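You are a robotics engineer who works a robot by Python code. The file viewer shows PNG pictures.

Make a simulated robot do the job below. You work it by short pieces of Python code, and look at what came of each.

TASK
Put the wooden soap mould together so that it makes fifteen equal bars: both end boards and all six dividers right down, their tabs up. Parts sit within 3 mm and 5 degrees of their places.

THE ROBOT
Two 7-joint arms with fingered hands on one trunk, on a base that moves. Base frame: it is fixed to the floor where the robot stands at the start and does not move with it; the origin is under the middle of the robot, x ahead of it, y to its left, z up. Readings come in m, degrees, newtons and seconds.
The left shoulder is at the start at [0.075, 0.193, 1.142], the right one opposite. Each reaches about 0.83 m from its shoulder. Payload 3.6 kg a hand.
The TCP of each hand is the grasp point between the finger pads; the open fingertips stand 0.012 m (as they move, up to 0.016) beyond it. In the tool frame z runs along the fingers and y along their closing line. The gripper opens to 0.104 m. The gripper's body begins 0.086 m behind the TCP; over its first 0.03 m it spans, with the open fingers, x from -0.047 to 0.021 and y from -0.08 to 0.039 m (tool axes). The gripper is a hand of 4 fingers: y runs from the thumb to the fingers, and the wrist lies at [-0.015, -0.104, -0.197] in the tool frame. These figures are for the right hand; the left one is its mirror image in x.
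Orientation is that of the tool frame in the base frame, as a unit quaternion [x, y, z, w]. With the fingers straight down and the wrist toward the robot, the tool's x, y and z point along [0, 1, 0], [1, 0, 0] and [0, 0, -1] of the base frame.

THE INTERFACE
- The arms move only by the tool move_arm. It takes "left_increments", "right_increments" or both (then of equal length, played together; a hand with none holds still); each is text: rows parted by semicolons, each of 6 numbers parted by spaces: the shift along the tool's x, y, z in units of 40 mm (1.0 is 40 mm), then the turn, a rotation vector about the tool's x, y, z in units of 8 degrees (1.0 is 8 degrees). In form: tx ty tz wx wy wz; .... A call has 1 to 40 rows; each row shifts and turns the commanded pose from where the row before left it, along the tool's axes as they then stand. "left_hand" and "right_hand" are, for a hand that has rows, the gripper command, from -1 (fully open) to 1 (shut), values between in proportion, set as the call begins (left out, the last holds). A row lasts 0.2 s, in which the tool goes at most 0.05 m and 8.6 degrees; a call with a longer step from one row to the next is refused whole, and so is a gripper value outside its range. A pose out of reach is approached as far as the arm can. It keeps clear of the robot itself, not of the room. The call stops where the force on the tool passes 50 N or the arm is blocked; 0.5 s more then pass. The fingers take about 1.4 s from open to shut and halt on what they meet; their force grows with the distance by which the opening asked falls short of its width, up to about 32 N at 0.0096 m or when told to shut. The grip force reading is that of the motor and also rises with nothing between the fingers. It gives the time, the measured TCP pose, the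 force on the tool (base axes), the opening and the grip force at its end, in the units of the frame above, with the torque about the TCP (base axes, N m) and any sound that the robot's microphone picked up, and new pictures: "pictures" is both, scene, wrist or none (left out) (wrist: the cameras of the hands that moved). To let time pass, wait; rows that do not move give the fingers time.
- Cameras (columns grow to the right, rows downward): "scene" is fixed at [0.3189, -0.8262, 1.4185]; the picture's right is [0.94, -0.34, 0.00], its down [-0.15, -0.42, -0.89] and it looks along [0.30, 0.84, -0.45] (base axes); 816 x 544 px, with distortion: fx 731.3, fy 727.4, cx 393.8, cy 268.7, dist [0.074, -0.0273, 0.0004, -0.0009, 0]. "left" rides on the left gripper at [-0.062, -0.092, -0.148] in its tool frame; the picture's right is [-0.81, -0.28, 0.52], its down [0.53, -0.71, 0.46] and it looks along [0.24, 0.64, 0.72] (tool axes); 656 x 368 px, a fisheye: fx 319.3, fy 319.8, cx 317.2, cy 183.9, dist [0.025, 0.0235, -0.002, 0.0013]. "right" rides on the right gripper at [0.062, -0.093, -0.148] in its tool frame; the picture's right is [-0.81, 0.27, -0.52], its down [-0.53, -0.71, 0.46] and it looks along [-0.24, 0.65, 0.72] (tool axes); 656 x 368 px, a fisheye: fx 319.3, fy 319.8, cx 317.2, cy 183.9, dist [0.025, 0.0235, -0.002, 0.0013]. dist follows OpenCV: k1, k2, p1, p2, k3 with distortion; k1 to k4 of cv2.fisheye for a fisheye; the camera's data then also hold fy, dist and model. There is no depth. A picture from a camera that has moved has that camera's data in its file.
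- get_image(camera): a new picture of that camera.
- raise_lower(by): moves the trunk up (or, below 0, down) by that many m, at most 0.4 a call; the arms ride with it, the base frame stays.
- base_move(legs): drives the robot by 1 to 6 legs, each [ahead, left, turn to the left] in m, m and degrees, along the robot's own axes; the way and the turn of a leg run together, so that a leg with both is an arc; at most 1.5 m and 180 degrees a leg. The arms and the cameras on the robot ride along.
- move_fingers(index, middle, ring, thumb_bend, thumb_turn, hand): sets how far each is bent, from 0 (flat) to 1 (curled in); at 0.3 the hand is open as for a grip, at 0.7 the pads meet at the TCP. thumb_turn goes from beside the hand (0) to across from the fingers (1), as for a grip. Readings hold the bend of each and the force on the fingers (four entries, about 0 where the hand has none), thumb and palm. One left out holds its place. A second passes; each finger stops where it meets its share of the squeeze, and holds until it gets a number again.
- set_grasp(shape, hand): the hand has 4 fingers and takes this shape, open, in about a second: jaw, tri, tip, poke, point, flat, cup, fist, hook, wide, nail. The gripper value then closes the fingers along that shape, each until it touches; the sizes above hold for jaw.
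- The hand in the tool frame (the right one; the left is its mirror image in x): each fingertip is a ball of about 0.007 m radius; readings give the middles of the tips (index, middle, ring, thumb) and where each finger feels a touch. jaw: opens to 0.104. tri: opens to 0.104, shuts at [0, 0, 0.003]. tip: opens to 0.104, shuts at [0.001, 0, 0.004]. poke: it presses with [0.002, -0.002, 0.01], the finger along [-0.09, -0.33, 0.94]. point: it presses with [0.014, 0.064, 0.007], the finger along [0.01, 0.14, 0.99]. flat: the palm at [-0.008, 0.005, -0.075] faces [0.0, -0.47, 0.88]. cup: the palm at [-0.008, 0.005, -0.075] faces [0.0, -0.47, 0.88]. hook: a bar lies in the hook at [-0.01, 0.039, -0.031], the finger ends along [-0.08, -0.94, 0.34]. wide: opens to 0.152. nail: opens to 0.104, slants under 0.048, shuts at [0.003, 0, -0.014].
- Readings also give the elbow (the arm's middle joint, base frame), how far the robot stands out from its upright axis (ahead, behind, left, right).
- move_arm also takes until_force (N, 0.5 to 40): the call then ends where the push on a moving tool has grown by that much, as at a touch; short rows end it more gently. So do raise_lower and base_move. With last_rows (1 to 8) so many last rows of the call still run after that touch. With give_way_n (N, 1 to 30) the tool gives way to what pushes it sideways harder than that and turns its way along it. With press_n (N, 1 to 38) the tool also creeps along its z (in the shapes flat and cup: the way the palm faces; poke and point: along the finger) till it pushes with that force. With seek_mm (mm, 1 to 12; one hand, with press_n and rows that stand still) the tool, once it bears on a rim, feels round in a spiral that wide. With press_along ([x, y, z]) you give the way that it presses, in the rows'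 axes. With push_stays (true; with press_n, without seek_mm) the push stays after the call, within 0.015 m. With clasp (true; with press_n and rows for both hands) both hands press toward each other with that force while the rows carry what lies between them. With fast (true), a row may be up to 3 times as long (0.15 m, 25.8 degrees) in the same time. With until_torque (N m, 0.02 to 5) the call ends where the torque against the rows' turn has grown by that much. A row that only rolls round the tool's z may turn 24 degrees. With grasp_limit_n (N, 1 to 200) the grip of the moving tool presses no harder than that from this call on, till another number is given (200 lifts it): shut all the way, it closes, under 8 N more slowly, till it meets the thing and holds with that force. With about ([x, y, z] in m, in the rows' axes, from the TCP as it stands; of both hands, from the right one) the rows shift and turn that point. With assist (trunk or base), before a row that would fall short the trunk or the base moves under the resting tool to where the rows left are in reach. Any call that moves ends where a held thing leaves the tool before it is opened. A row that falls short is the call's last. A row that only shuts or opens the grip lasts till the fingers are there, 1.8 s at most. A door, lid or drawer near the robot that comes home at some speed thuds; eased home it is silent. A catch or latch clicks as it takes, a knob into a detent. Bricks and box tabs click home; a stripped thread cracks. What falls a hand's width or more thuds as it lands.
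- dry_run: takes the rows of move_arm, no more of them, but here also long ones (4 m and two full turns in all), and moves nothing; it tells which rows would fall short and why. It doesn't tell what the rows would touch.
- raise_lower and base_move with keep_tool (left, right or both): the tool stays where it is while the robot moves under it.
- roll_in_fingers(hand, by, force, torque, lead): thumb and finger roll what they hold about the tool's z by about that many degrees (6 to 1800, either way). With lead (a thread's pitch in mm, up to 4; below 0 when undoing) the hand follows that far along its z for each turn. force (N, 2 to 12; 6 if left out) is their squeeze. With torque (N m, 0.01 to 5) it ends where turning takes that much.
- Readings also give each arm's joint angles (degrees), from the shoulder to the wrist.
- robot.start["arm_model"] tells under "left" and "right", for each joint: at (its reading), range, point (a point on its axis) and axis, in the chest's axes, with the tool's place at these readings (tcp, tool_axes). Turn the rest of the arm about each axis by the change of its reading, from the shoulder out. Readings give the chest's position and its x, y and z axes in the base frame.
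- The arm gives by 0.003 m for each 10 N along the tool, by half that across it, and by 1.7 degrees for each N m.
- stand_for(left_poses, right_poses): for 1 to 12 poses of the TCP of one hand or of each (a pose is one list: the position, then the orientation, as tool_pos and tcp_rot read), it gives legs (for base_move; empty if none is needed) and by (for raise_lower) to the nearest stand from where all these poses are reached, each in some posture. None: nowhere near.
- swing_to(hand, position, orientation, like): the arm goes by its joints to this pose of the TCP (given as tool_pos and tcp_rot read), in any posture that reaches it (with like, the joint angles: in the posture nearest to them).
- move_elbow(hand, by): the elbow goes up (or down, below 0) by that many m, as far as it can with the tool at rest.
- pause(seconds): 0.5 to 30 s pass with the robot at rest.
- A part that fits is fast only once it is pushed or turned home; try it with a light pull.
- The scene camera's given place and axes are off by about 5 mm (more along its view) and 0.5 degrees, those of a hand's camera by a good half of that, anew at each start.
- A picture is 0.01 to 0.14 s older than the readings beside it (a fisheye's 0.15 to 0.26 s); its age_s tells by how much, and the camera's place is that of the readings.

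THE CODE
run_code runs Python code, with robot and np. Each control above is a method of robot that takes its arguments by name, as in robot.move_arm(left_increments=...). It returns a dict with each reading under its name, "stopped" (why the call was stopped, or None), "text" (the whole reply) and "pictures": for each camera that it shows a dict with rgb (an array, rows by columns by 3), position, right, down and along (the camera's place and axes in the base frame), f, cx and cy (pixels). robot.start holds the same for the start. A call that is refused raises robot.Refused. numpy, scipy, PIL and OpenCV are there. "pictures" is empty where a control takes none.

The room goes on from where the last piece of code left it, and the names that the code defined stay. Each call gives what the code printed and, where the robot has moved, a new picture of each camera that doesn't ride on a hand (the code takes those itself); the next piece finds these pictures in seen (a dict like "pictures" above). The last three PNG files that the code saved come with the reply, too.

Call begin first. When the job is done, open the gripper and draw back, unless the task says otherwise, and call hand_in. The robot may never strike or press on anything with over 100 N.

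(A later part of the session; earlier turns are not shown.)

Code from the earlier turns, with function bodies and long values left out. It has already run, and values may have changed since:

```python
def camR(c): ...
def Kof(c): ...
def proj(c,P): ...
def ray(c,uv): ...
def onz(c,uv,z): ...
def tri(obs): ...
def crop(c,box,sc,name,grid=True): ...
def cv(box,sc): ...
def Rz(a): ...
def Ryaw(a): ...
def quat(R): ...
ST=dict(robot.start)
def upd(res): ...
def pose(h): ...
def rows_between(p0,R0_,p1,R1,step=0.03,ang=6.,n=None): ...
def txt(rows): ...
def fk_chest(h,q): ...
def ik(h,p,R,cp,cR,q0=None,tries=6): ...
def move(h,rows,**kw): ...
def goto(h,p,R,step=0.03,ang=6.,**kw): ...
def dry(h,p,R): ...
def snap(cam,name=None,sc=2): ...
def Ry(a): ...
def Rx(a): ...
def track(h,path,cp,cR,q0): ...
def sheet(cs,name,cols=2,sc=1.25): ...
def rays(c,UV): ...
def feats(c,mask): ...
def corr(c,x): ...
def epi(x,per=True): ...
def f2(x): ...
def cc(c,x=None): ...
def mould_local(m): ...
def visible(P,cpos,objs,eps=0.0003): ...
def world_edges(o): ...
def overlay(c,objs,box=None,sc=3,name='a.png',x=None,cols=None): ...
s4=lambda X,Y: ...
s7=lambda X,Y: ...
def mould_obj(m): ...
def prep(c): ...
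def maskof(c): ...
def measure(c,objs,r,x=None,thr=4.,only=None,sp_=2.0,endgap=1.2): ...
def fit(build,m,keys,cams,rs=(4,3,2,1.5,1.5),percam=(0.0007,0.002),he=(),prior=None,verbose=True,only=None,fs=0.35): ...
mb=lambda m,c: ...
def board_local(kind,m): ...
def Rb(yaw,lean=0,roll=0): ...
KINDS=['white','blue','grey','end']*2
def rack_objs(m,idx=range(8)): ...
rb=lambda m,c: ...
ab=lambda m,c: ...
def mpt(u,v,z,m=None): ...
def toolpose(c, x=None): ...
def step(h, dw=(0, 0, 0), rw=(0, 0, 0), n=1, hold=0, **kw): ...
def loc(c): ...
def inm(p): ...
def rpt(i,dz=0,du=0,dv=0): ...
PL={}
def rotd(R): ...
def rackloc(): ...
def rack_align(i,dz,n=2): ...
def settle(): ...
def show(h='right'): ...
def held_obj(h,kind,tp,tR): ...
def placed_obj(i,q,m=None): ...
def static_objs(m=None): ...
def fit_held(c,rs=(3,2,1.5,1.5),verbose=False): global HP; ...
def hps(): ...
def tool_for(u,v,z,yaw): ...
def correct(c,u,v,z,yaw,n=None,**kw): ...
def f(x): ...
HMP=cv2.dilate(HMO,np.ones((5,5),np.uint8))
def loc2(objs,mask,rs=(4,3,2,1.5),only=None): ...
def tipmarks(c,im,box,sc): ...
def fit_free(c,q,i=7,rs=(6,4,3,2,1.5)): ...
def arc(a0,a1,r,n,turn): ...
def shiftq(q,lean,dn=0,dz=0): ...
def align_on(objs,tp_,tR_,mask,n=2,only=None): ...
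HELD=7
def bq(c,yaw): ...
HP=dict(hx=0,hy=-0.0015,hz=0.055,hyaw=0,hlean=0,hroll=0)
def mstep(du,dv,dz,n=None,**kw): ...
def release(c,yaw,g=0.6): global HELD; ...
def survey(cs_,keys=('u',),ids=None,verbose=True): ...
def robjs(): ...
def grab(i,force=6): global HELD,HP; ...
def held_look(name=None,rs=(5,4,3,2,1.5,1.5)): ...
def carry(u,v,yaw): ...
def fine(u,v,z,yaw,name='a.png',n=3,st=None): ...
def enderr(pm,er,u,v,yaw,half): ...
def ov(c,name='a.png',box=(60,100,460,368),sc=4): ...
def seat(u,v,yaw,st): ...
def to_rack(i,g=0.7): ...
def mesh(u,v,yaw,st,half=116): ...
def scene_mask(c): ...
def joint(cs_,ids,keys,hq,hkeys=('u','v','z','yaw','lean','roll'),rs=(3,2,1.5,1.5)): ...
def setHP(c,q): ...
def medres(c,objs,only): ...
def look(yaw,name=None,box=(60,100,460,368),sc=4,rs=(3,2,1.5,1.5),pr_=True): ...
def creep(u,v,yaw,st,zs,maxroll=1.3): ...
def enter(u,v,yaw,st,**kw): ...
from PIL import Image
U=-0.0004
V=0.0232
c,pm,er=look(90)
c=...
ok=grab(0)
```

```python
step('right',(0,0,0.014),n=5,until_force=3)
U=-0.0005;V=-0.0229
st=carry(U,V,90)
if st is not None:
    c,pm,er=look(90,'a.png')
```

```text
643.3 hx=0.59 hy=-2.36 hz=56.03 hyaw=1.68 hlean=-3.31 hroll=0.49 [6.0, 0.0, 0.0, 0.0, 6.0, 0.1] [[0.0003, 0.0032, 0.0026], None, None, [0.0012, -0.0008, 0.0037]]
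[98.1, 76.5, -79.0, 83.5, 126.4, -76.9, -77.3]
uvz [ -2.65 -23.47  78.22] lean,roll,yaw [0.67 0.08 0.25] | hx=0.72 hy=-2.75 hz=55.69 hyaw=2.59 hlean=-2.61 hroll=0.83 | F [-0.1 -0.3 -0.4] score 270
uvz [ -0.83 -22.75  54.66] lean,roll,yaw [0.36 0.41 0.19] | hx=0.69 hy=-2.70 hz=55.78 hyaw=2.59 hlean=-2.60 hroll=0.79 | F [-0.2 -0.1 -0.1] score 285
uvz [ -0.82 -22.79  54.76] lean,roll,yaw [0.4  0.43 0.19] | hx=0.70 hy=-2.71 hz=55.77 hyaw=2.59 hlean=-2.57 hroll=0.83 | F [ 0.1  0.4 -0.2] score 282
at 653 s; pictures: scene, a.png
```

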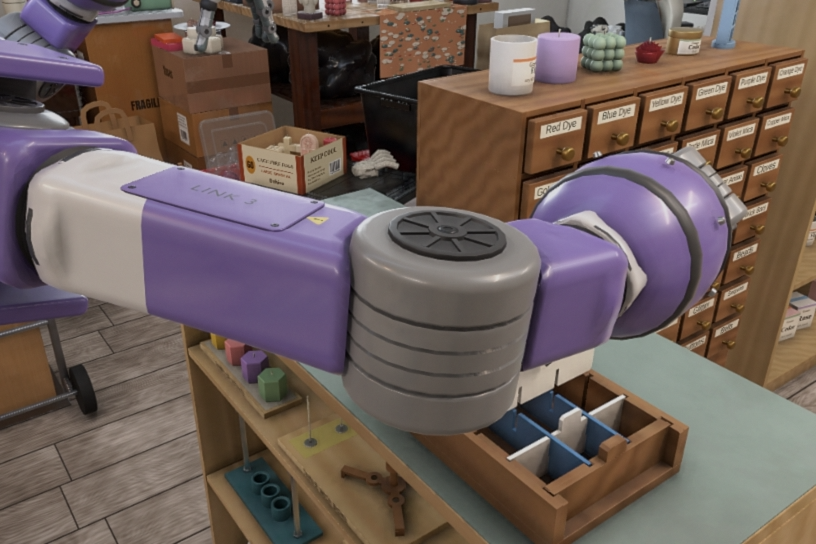

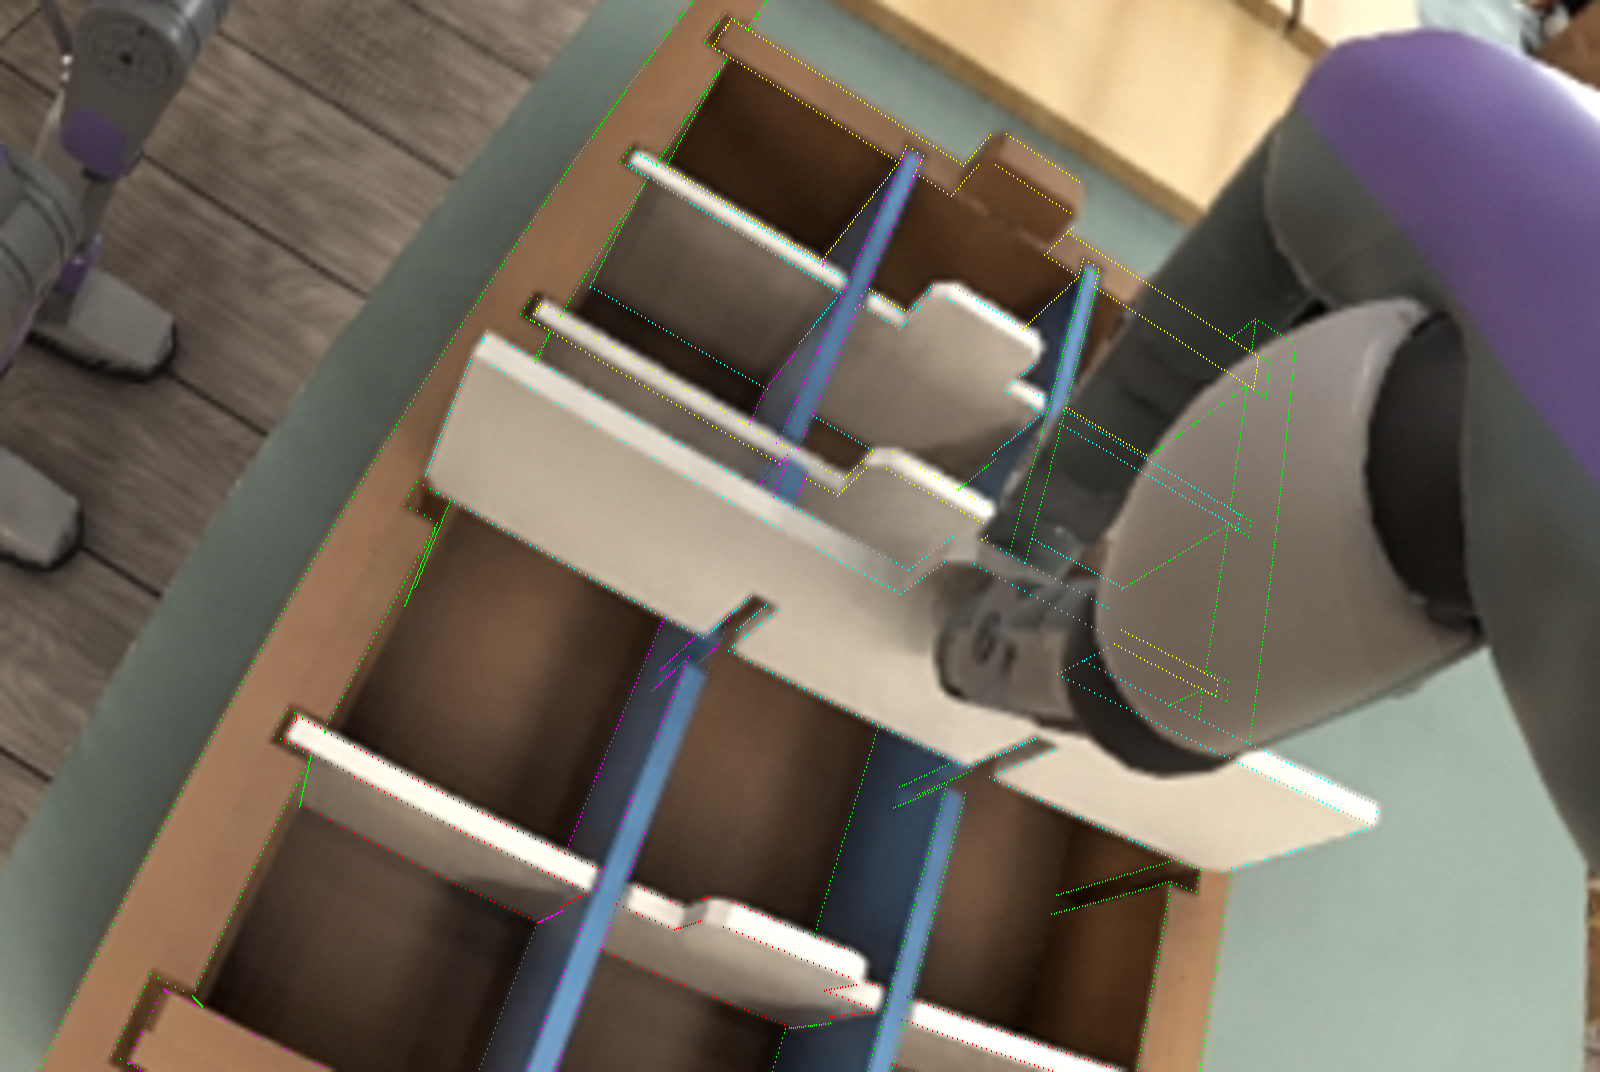

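```python
c,pm,er=enter(U,V,90,(c,pm,er),zi=0.039,half=82,tol=0.7,tola=0.6,tries=9)
if pm[2]<40.5 and abs(er[1])<1.3:
    c,pm,er=creep(U,V,90,(c,pm,er),(34,29,24.5,20,15,9,3))
overlay(c,static_objs()+[held_obj(HP,KINDS[HELD],*toolpose(c))],(60,100,460,368),4,'a.png')
```

```text
uvz [ -0.88 -22.77  47.63] lean,roll,yaw [-0.28 -0.45  0.22] | hx=0.73 hy=-2.69 hz=55.74 hyaw=2.59 hlean=-2.55 hroll=0.85 | F [ 0.2 -0.1 -0.5] score 278
uvz [  0.2  -22.81  39.19] lean,roll,yaw [-0.5   0.02 -0.1 ] | hx=0.72 hy=-3.16 hz=55.75 hyaw=2.75 hlean=-3.06 hroll=0.87 | F [ 0.  -0.1  0.2] score 285
uvz [ -0.4  -23.05  33.78] lean,roll,yaw [ 0.09  0.02 -0.15] | hx=0.76 hy=-2.68 hz=55.73 hyaw=2.71 hlean=-2.51 hroll=0.88 | F [ 0.1  0.1 -0.2] score 268
uvz [  0.25 -23.2   29.49] lean,roll,yaw [-1.2   0.16 -0.1 ] | hx=0.70 hy=-3.29 hz=55.73 hyaw=2.74 hlean=-3.74 hroll=0.99 | F [ 0.1 -0.3 -0.4] score 262
uvz [ -0.66 -23.35  23.95] lean,roll,yaw [-1.43 -0.1  -0.06] | hx=0.53 hy=-3.53 hz=55.76 hyaw=2.81 hlean=-4.06 hroll=0.84 | F [-0.3  0.1 -0.1] score 238
uvz [ -0.52 -24.57  20.59] lean,roll,yaw [-1.68  0.03 -0.07] | hx=0.48 hy=-3.80 hz=55.77 hyaw=2.82 hlean=-4.33 hroll=0.80 | F [-0.3  0.  -0.5] score 235
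uvz [ -0.56 -23.57  13.83] lean,roll,yaw [-1.38 -0.3  -0.08] | hx=0.39 hy=-3.46 hz=55.77 hyaw=2.76 hlean=-3.93 hroll=0.60 | F [-0.1 -0.3 -0.7] score 229
uvz [ -0.45 -23.46  10.16] lean,roll,yaw [-0.96 -0.24 -0.06] | hx=0.42 hy=-3.16 hz=55.57 hyaw=2.79 hlean=-3.53 hroll=0.60 | F [ 0.2 -0.1 -0.2] score 225
uvz [ -0.25 -23.57   2.43] lean,roll,yaw [-0.82 -0.41 -0.12] | hx=0.44 hy=-2.98 hz=55.57 hyaw=2.73 hlean=-3.34 hroll=0.52 | F [-0.2 -0.4 -0.2] score 217
at 668 s; pictures: scene, a.png
```

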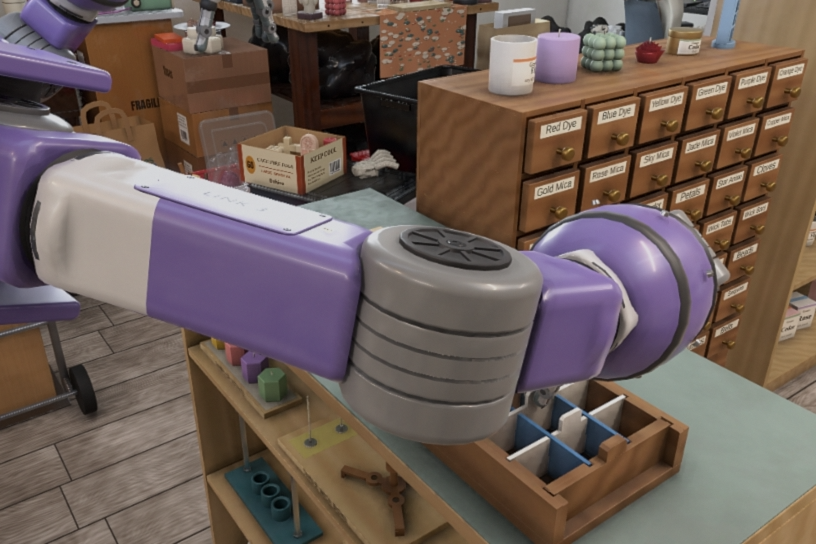

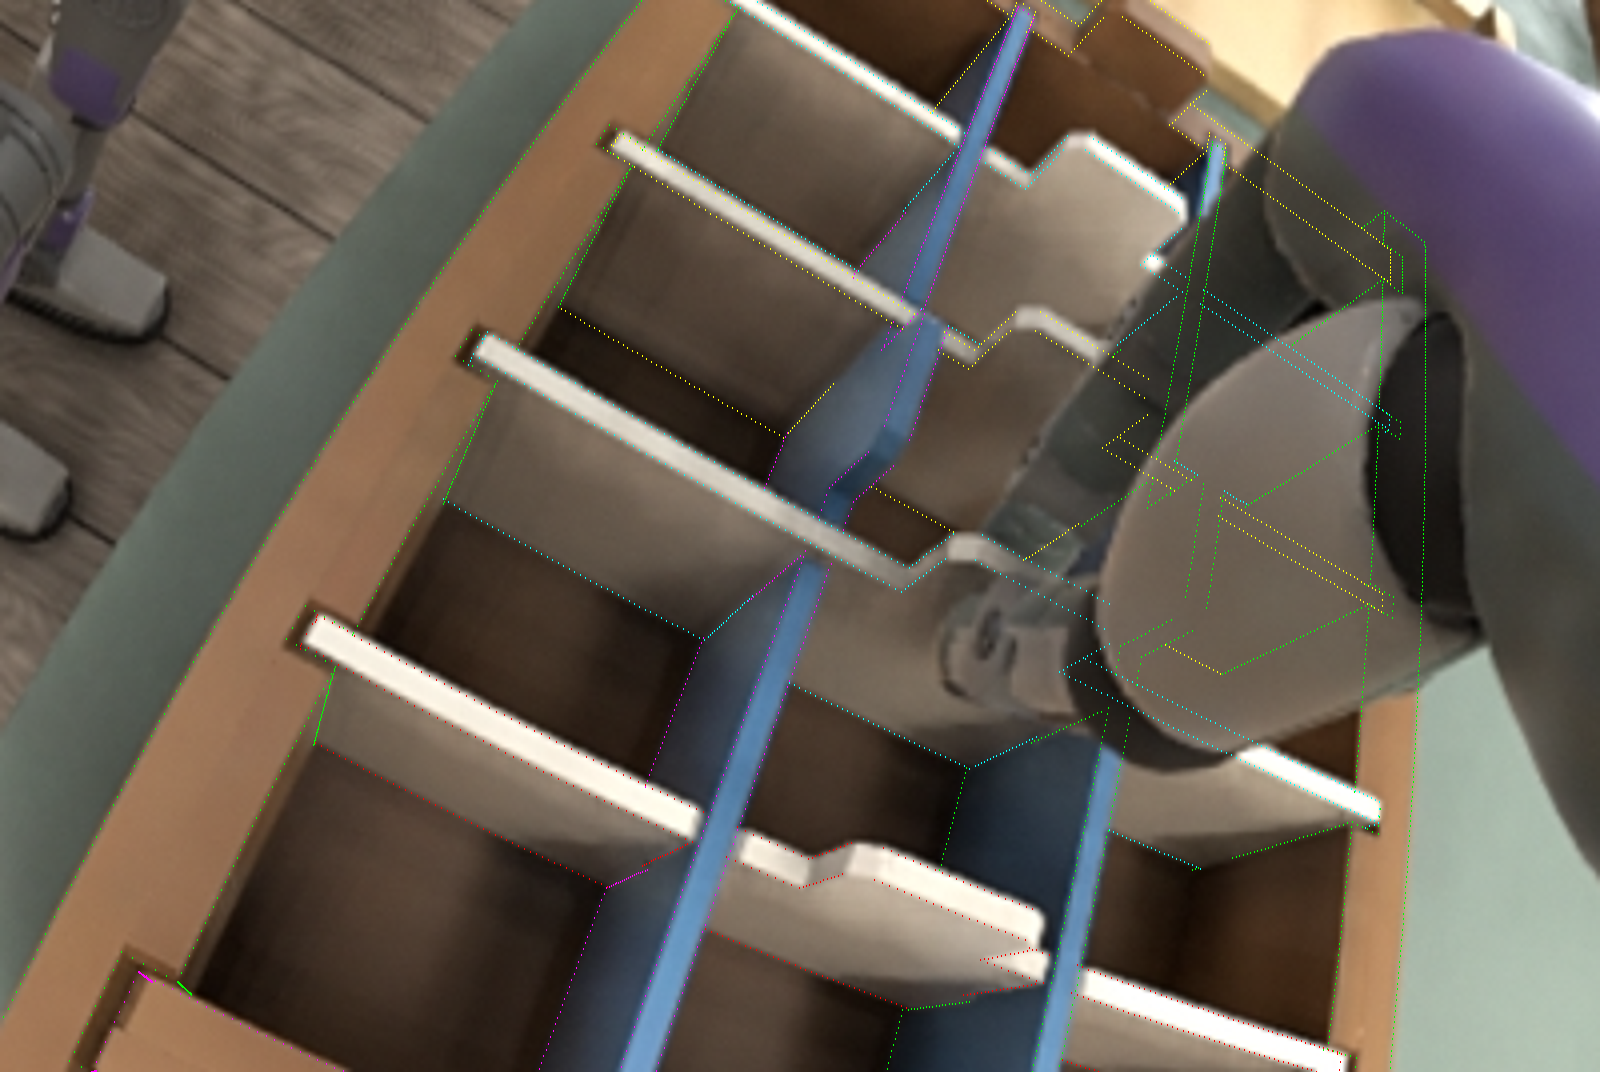

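```python
res=mstep(0,0,-pm[2]-1.5,n=8,until_force=2.2)
c,pm,er=look(90)
if pm[2]<1.6:
    release(c,90,0.7)
    step('right',(0,0,0.015),n=2)
    cs=[]
    for pt,yw in ((mpt(0.02,-0.06,0.115),90),(mpt(0,-0.11,0.115),45),(mpt(0.02,-0.11,0.115),10),(mpt(0.02,0,0.115),20)):
        d=dry('right',pt,Ryaw(yw))
        if 'every row' not in d: print(d);continue
        goto('right',pt,Ryaw(yw));c,_=loc2(static_objs(),HMP,only=[0]);cs.append(c)
    r=survey(cs,('u','v','z','yaw','lean','roll'),list(PL))
    for i,q in r.items(): print(i,KINDS[i],{k:round(float(v)*(1000 if k in 'uvz' else 1),2) for k,v in q.items()})
    for k,c in enumerate(cs[:3]): Image.fromarray(c['rgb']).resize((1312,736),Image.LANCZOS).save(f's{k}.png')
```

```text
STOPPED: stopped in row 8 (right hand): the force on the tool changed by as much as was asked; the commanded pose now lies on the row's line, as far along as the tool got
uvz [ -0.49 -23.45   1.01] lean,roll,yaw [-0.45 -0.22 -0.14] | hx=0.59 hy=-2.86 hz=55.23 hyaw=2.71 hlean=-3.09 hroll=0.68 | F [ 0.  -0.1  0.7] score 211
u_7=-0.57(0.17), v_7=-118.99(0.09), z_7=0.20(0.21), yaw_7=-90.03(0.05), lean_7=-0.47(0.11), roll_7=0.18(0.19), u_3=-1.20(0.11), v_3=118.94(0.13), z_3=0.74(0.16), yaw_3=90.05(0.07), lean_3=0.54(0.13), roll_3=0.06(0.11), u_6=-1.03(0.12), v_6=69.28(0.09), z_6=0.93(0.14), yaw_6=90.13(0.05), lean_6=0.43(0.08), roll_6=0.06(0.11), u_2=-0.93(0.20), v_2=-68.64(0.07), z_2=0.69(0.18), yaw_2=90.08(0.04), lean_2=0.11(0.07), roll_2=0.20(0.20), u_5=26.97(0.12), v_5=0.16(0.13), z_5=-0.08(0.24), yaw_5=0.29(0.07), lean_5=-0.00(0.12), roll_5=0.40(0.16), u_1=-27.28(0.07), v_1=0.21(0.16), z_1=-0.12(0.24), yaw_1=0.14(0.04), lean_1=0.13(0.08), roll_1=0.38(0.16), u_4=-0.36(0.12), v_4=23.33(0.07), z_4=1.00(0.14), yaw_4=90.09(0.04), lean_4=0.25(0.07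), roll_4=-0.01(0.10), u_0=-0.48(0.15), v_0=-23.18(0.07), z_0=0.81(0.16), yaw_0=90.12(0.04), lean_0=0.19(0.07), roll_0=0.08(0.16)
n [2312, 2763, 2493, 1991] med [0.15, 0.12, 0.09, 0.11]
7 end {'u': -0.57, 'v': -118.99, 'z': 0.2, 'yaw': -90.03, 'lean': -0.47, 'roll': 0.18}
3 end {'u': -1.2, 'v': 118.94, 'z': 0.74, 'yaw': 90.05, 'lean': 0.54, 'roll': 0.06}
6 grey {'u': -1.03, 'v': 69.28, 'z': 0.93, 'yaw': 90.13, 'lean': 0.43, 'roll': 0.06}
2 grey {'u': -0.93, 'v': -68.64, 'z': 0.69, 'yaw': 90.08, 'lean': 0.11, 'roll': 0.2}
5 blue {'u': 26.97, 'v': 0.16, 'z': -0.08, 'yaw': 0.29, 'lean': -0.0, 'roll': 0.4}
1 blue {'u': -27.28, 'v': 0.21, 'z': -0.12, 'yaw': 0.14, 'lean': 0.13, 'roll': 0.38}
4 white {'u': -0.36, 'v': 23.33, 'z': 1.0, 'yaw': 90.09, 'lean': 0.25, 'roll': -0.01}
0 white {'u': -0.48, 'v': -23.18, 'z': 0.81, 'yaw': 90.12, 'lean': 0.19, 'roll': 0.08}
at 683 s; pictures: scene, s0.png, s1.png, s2.png
```

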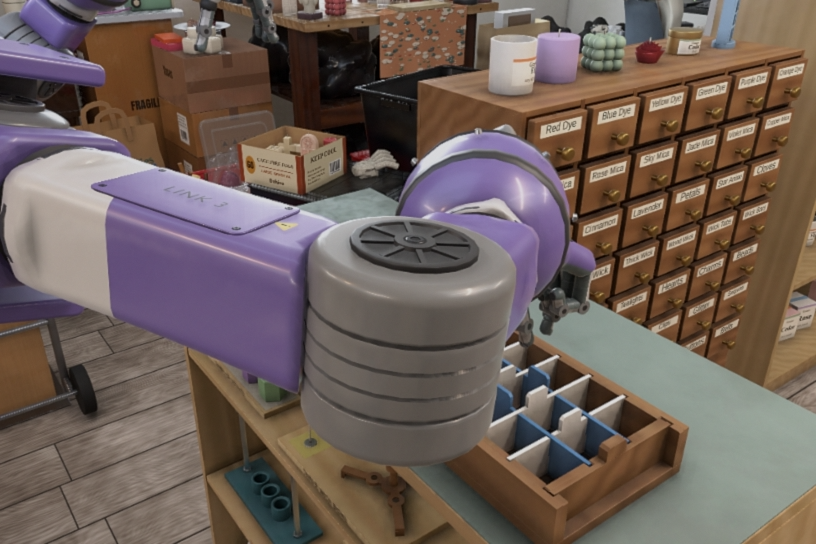

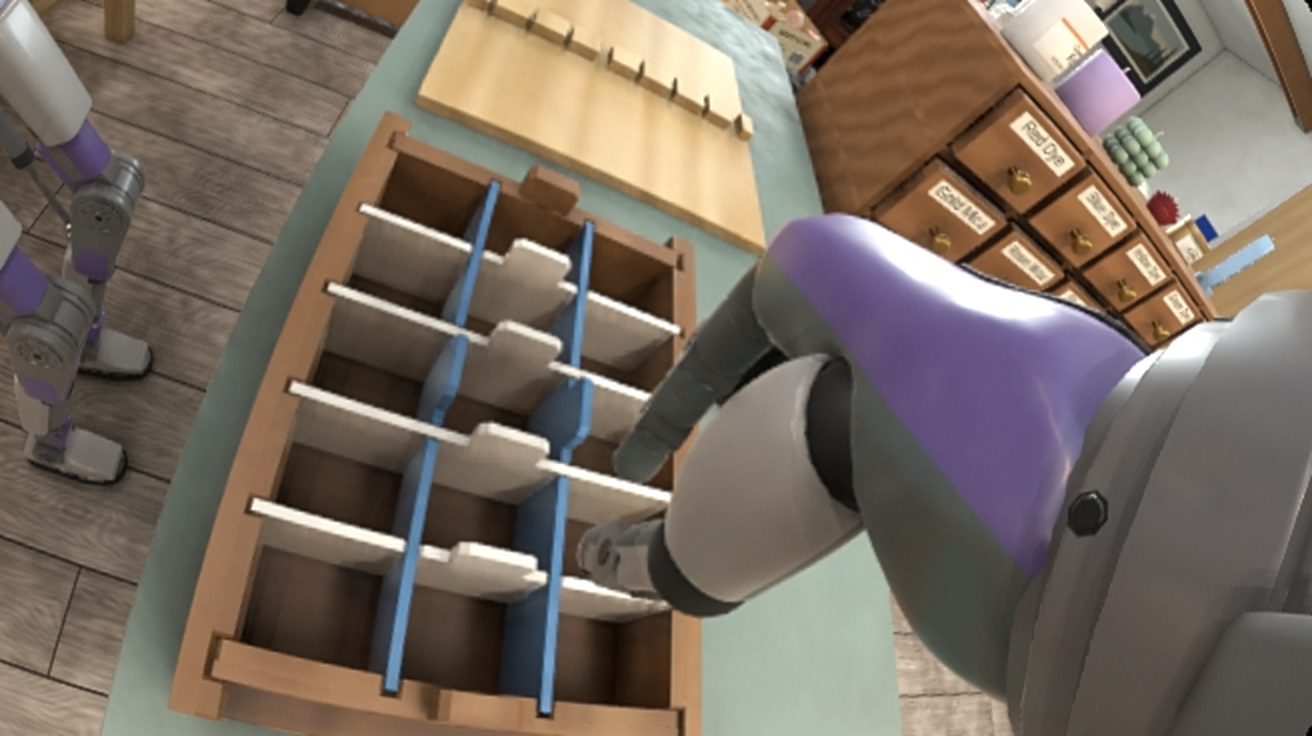

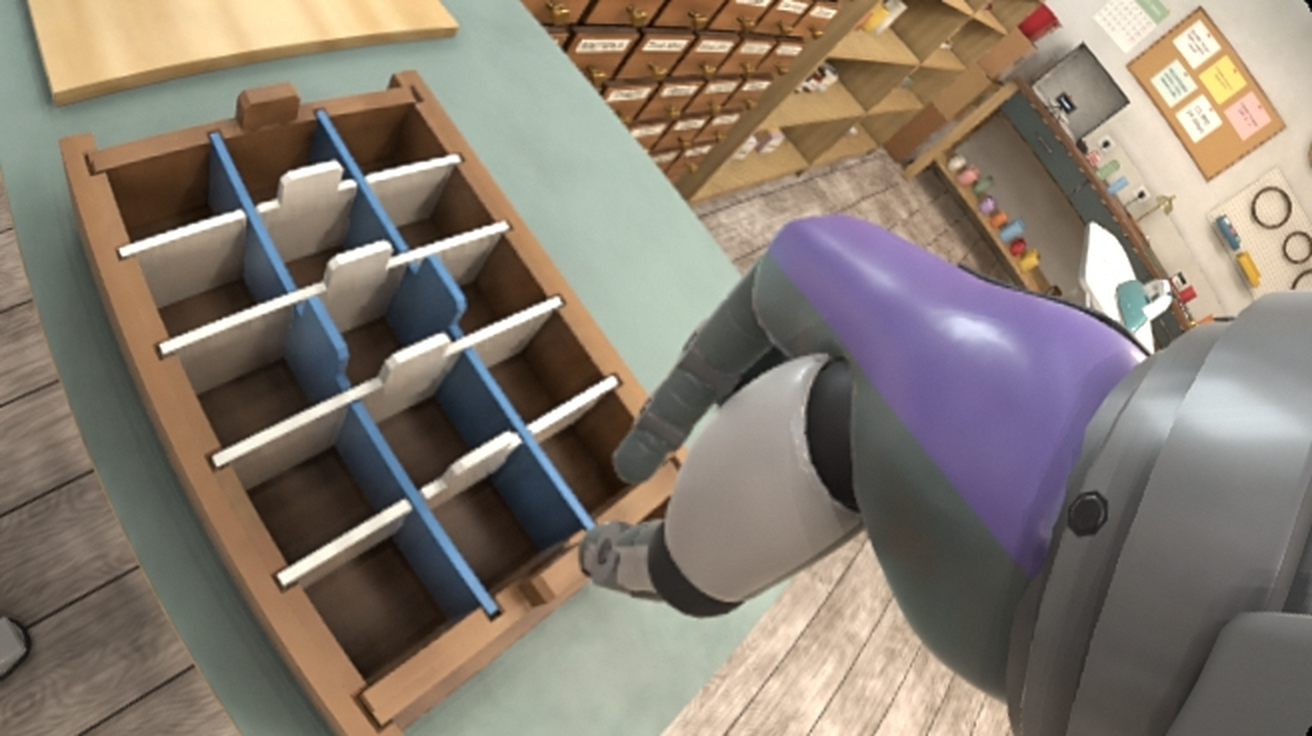

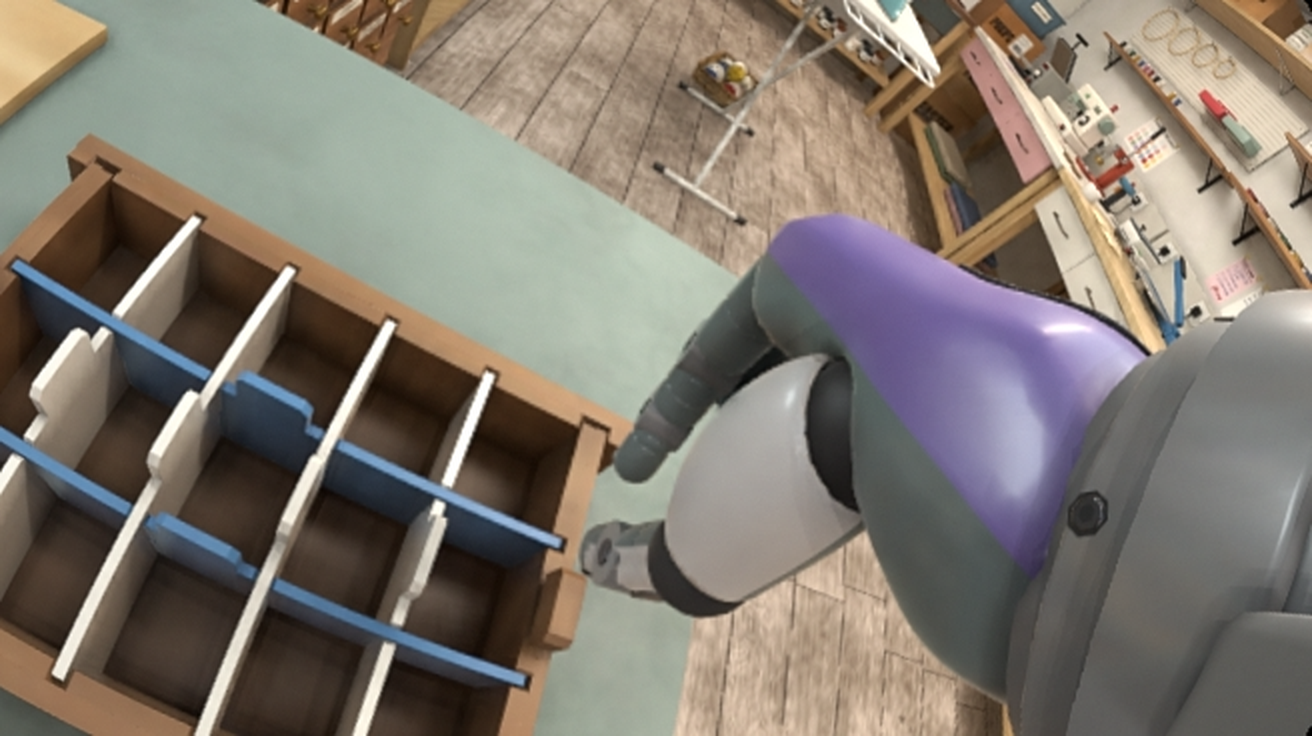

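```python
p,R=pose('right')
step('right',(0,0,0.09),n=4)
pt=mpt(-0.08,0.25,0.26)
d=dry('right',pt,Ryaw(45));print(d[:200])
if 'every row' in d: goto('right',pt,Ryaw(45),right_hand=-1)
robot.pause(seconds=2);show()
s=robot.get_image(camera='scene')['pictures']['scene']['rgb']
Image.fromarray(s[290:544,350:720]).resize((1480,1016),Image.LANCZOS).save('a.png')
```

```text
every row is in reach
right fingertips at the last pose, as now bent (base frame): [[0.524, -0.049, 1.152], [0.517, -0.069, 1.203], [0.526, -0.083, 1.212], [0.502, -0.071, 1.153]]
pos [0.5132, -0.0603, 1.1547] F [-0.3, -0.3, 0.1] M [-0.03, 0.0, 0.01] w 0.0932 gf 0.0 ff [0.0, 0.0, 0.1, 0.0, 0.1, 0.1] tips [[0.0006, 0.0537, 0.003], [-0.0082, -0.0034, -0.047], [-0.0254, -0.0075, -0.0558], [-0.0003, -0.0589, 0.0009]]
at 689 s; pictures: scene, a.png
```

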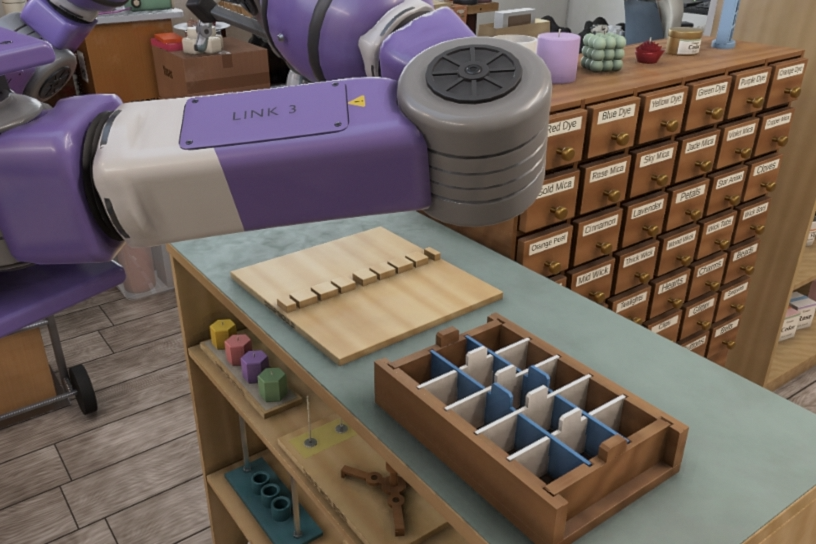

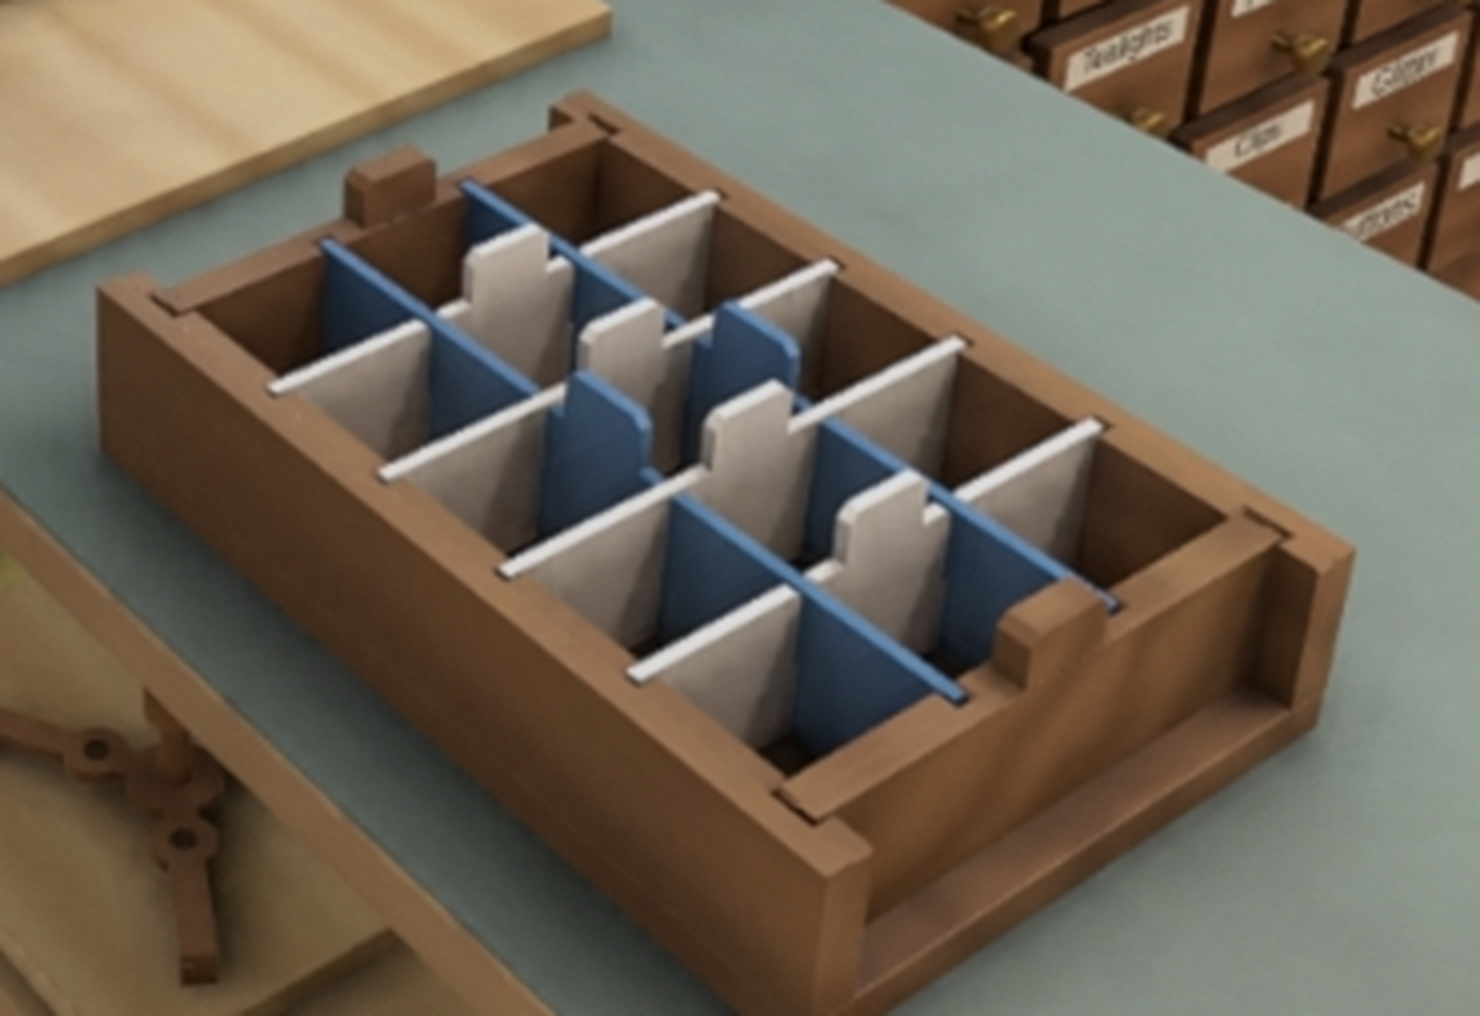

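Request:
hand_in()

```text
Handed in.
```

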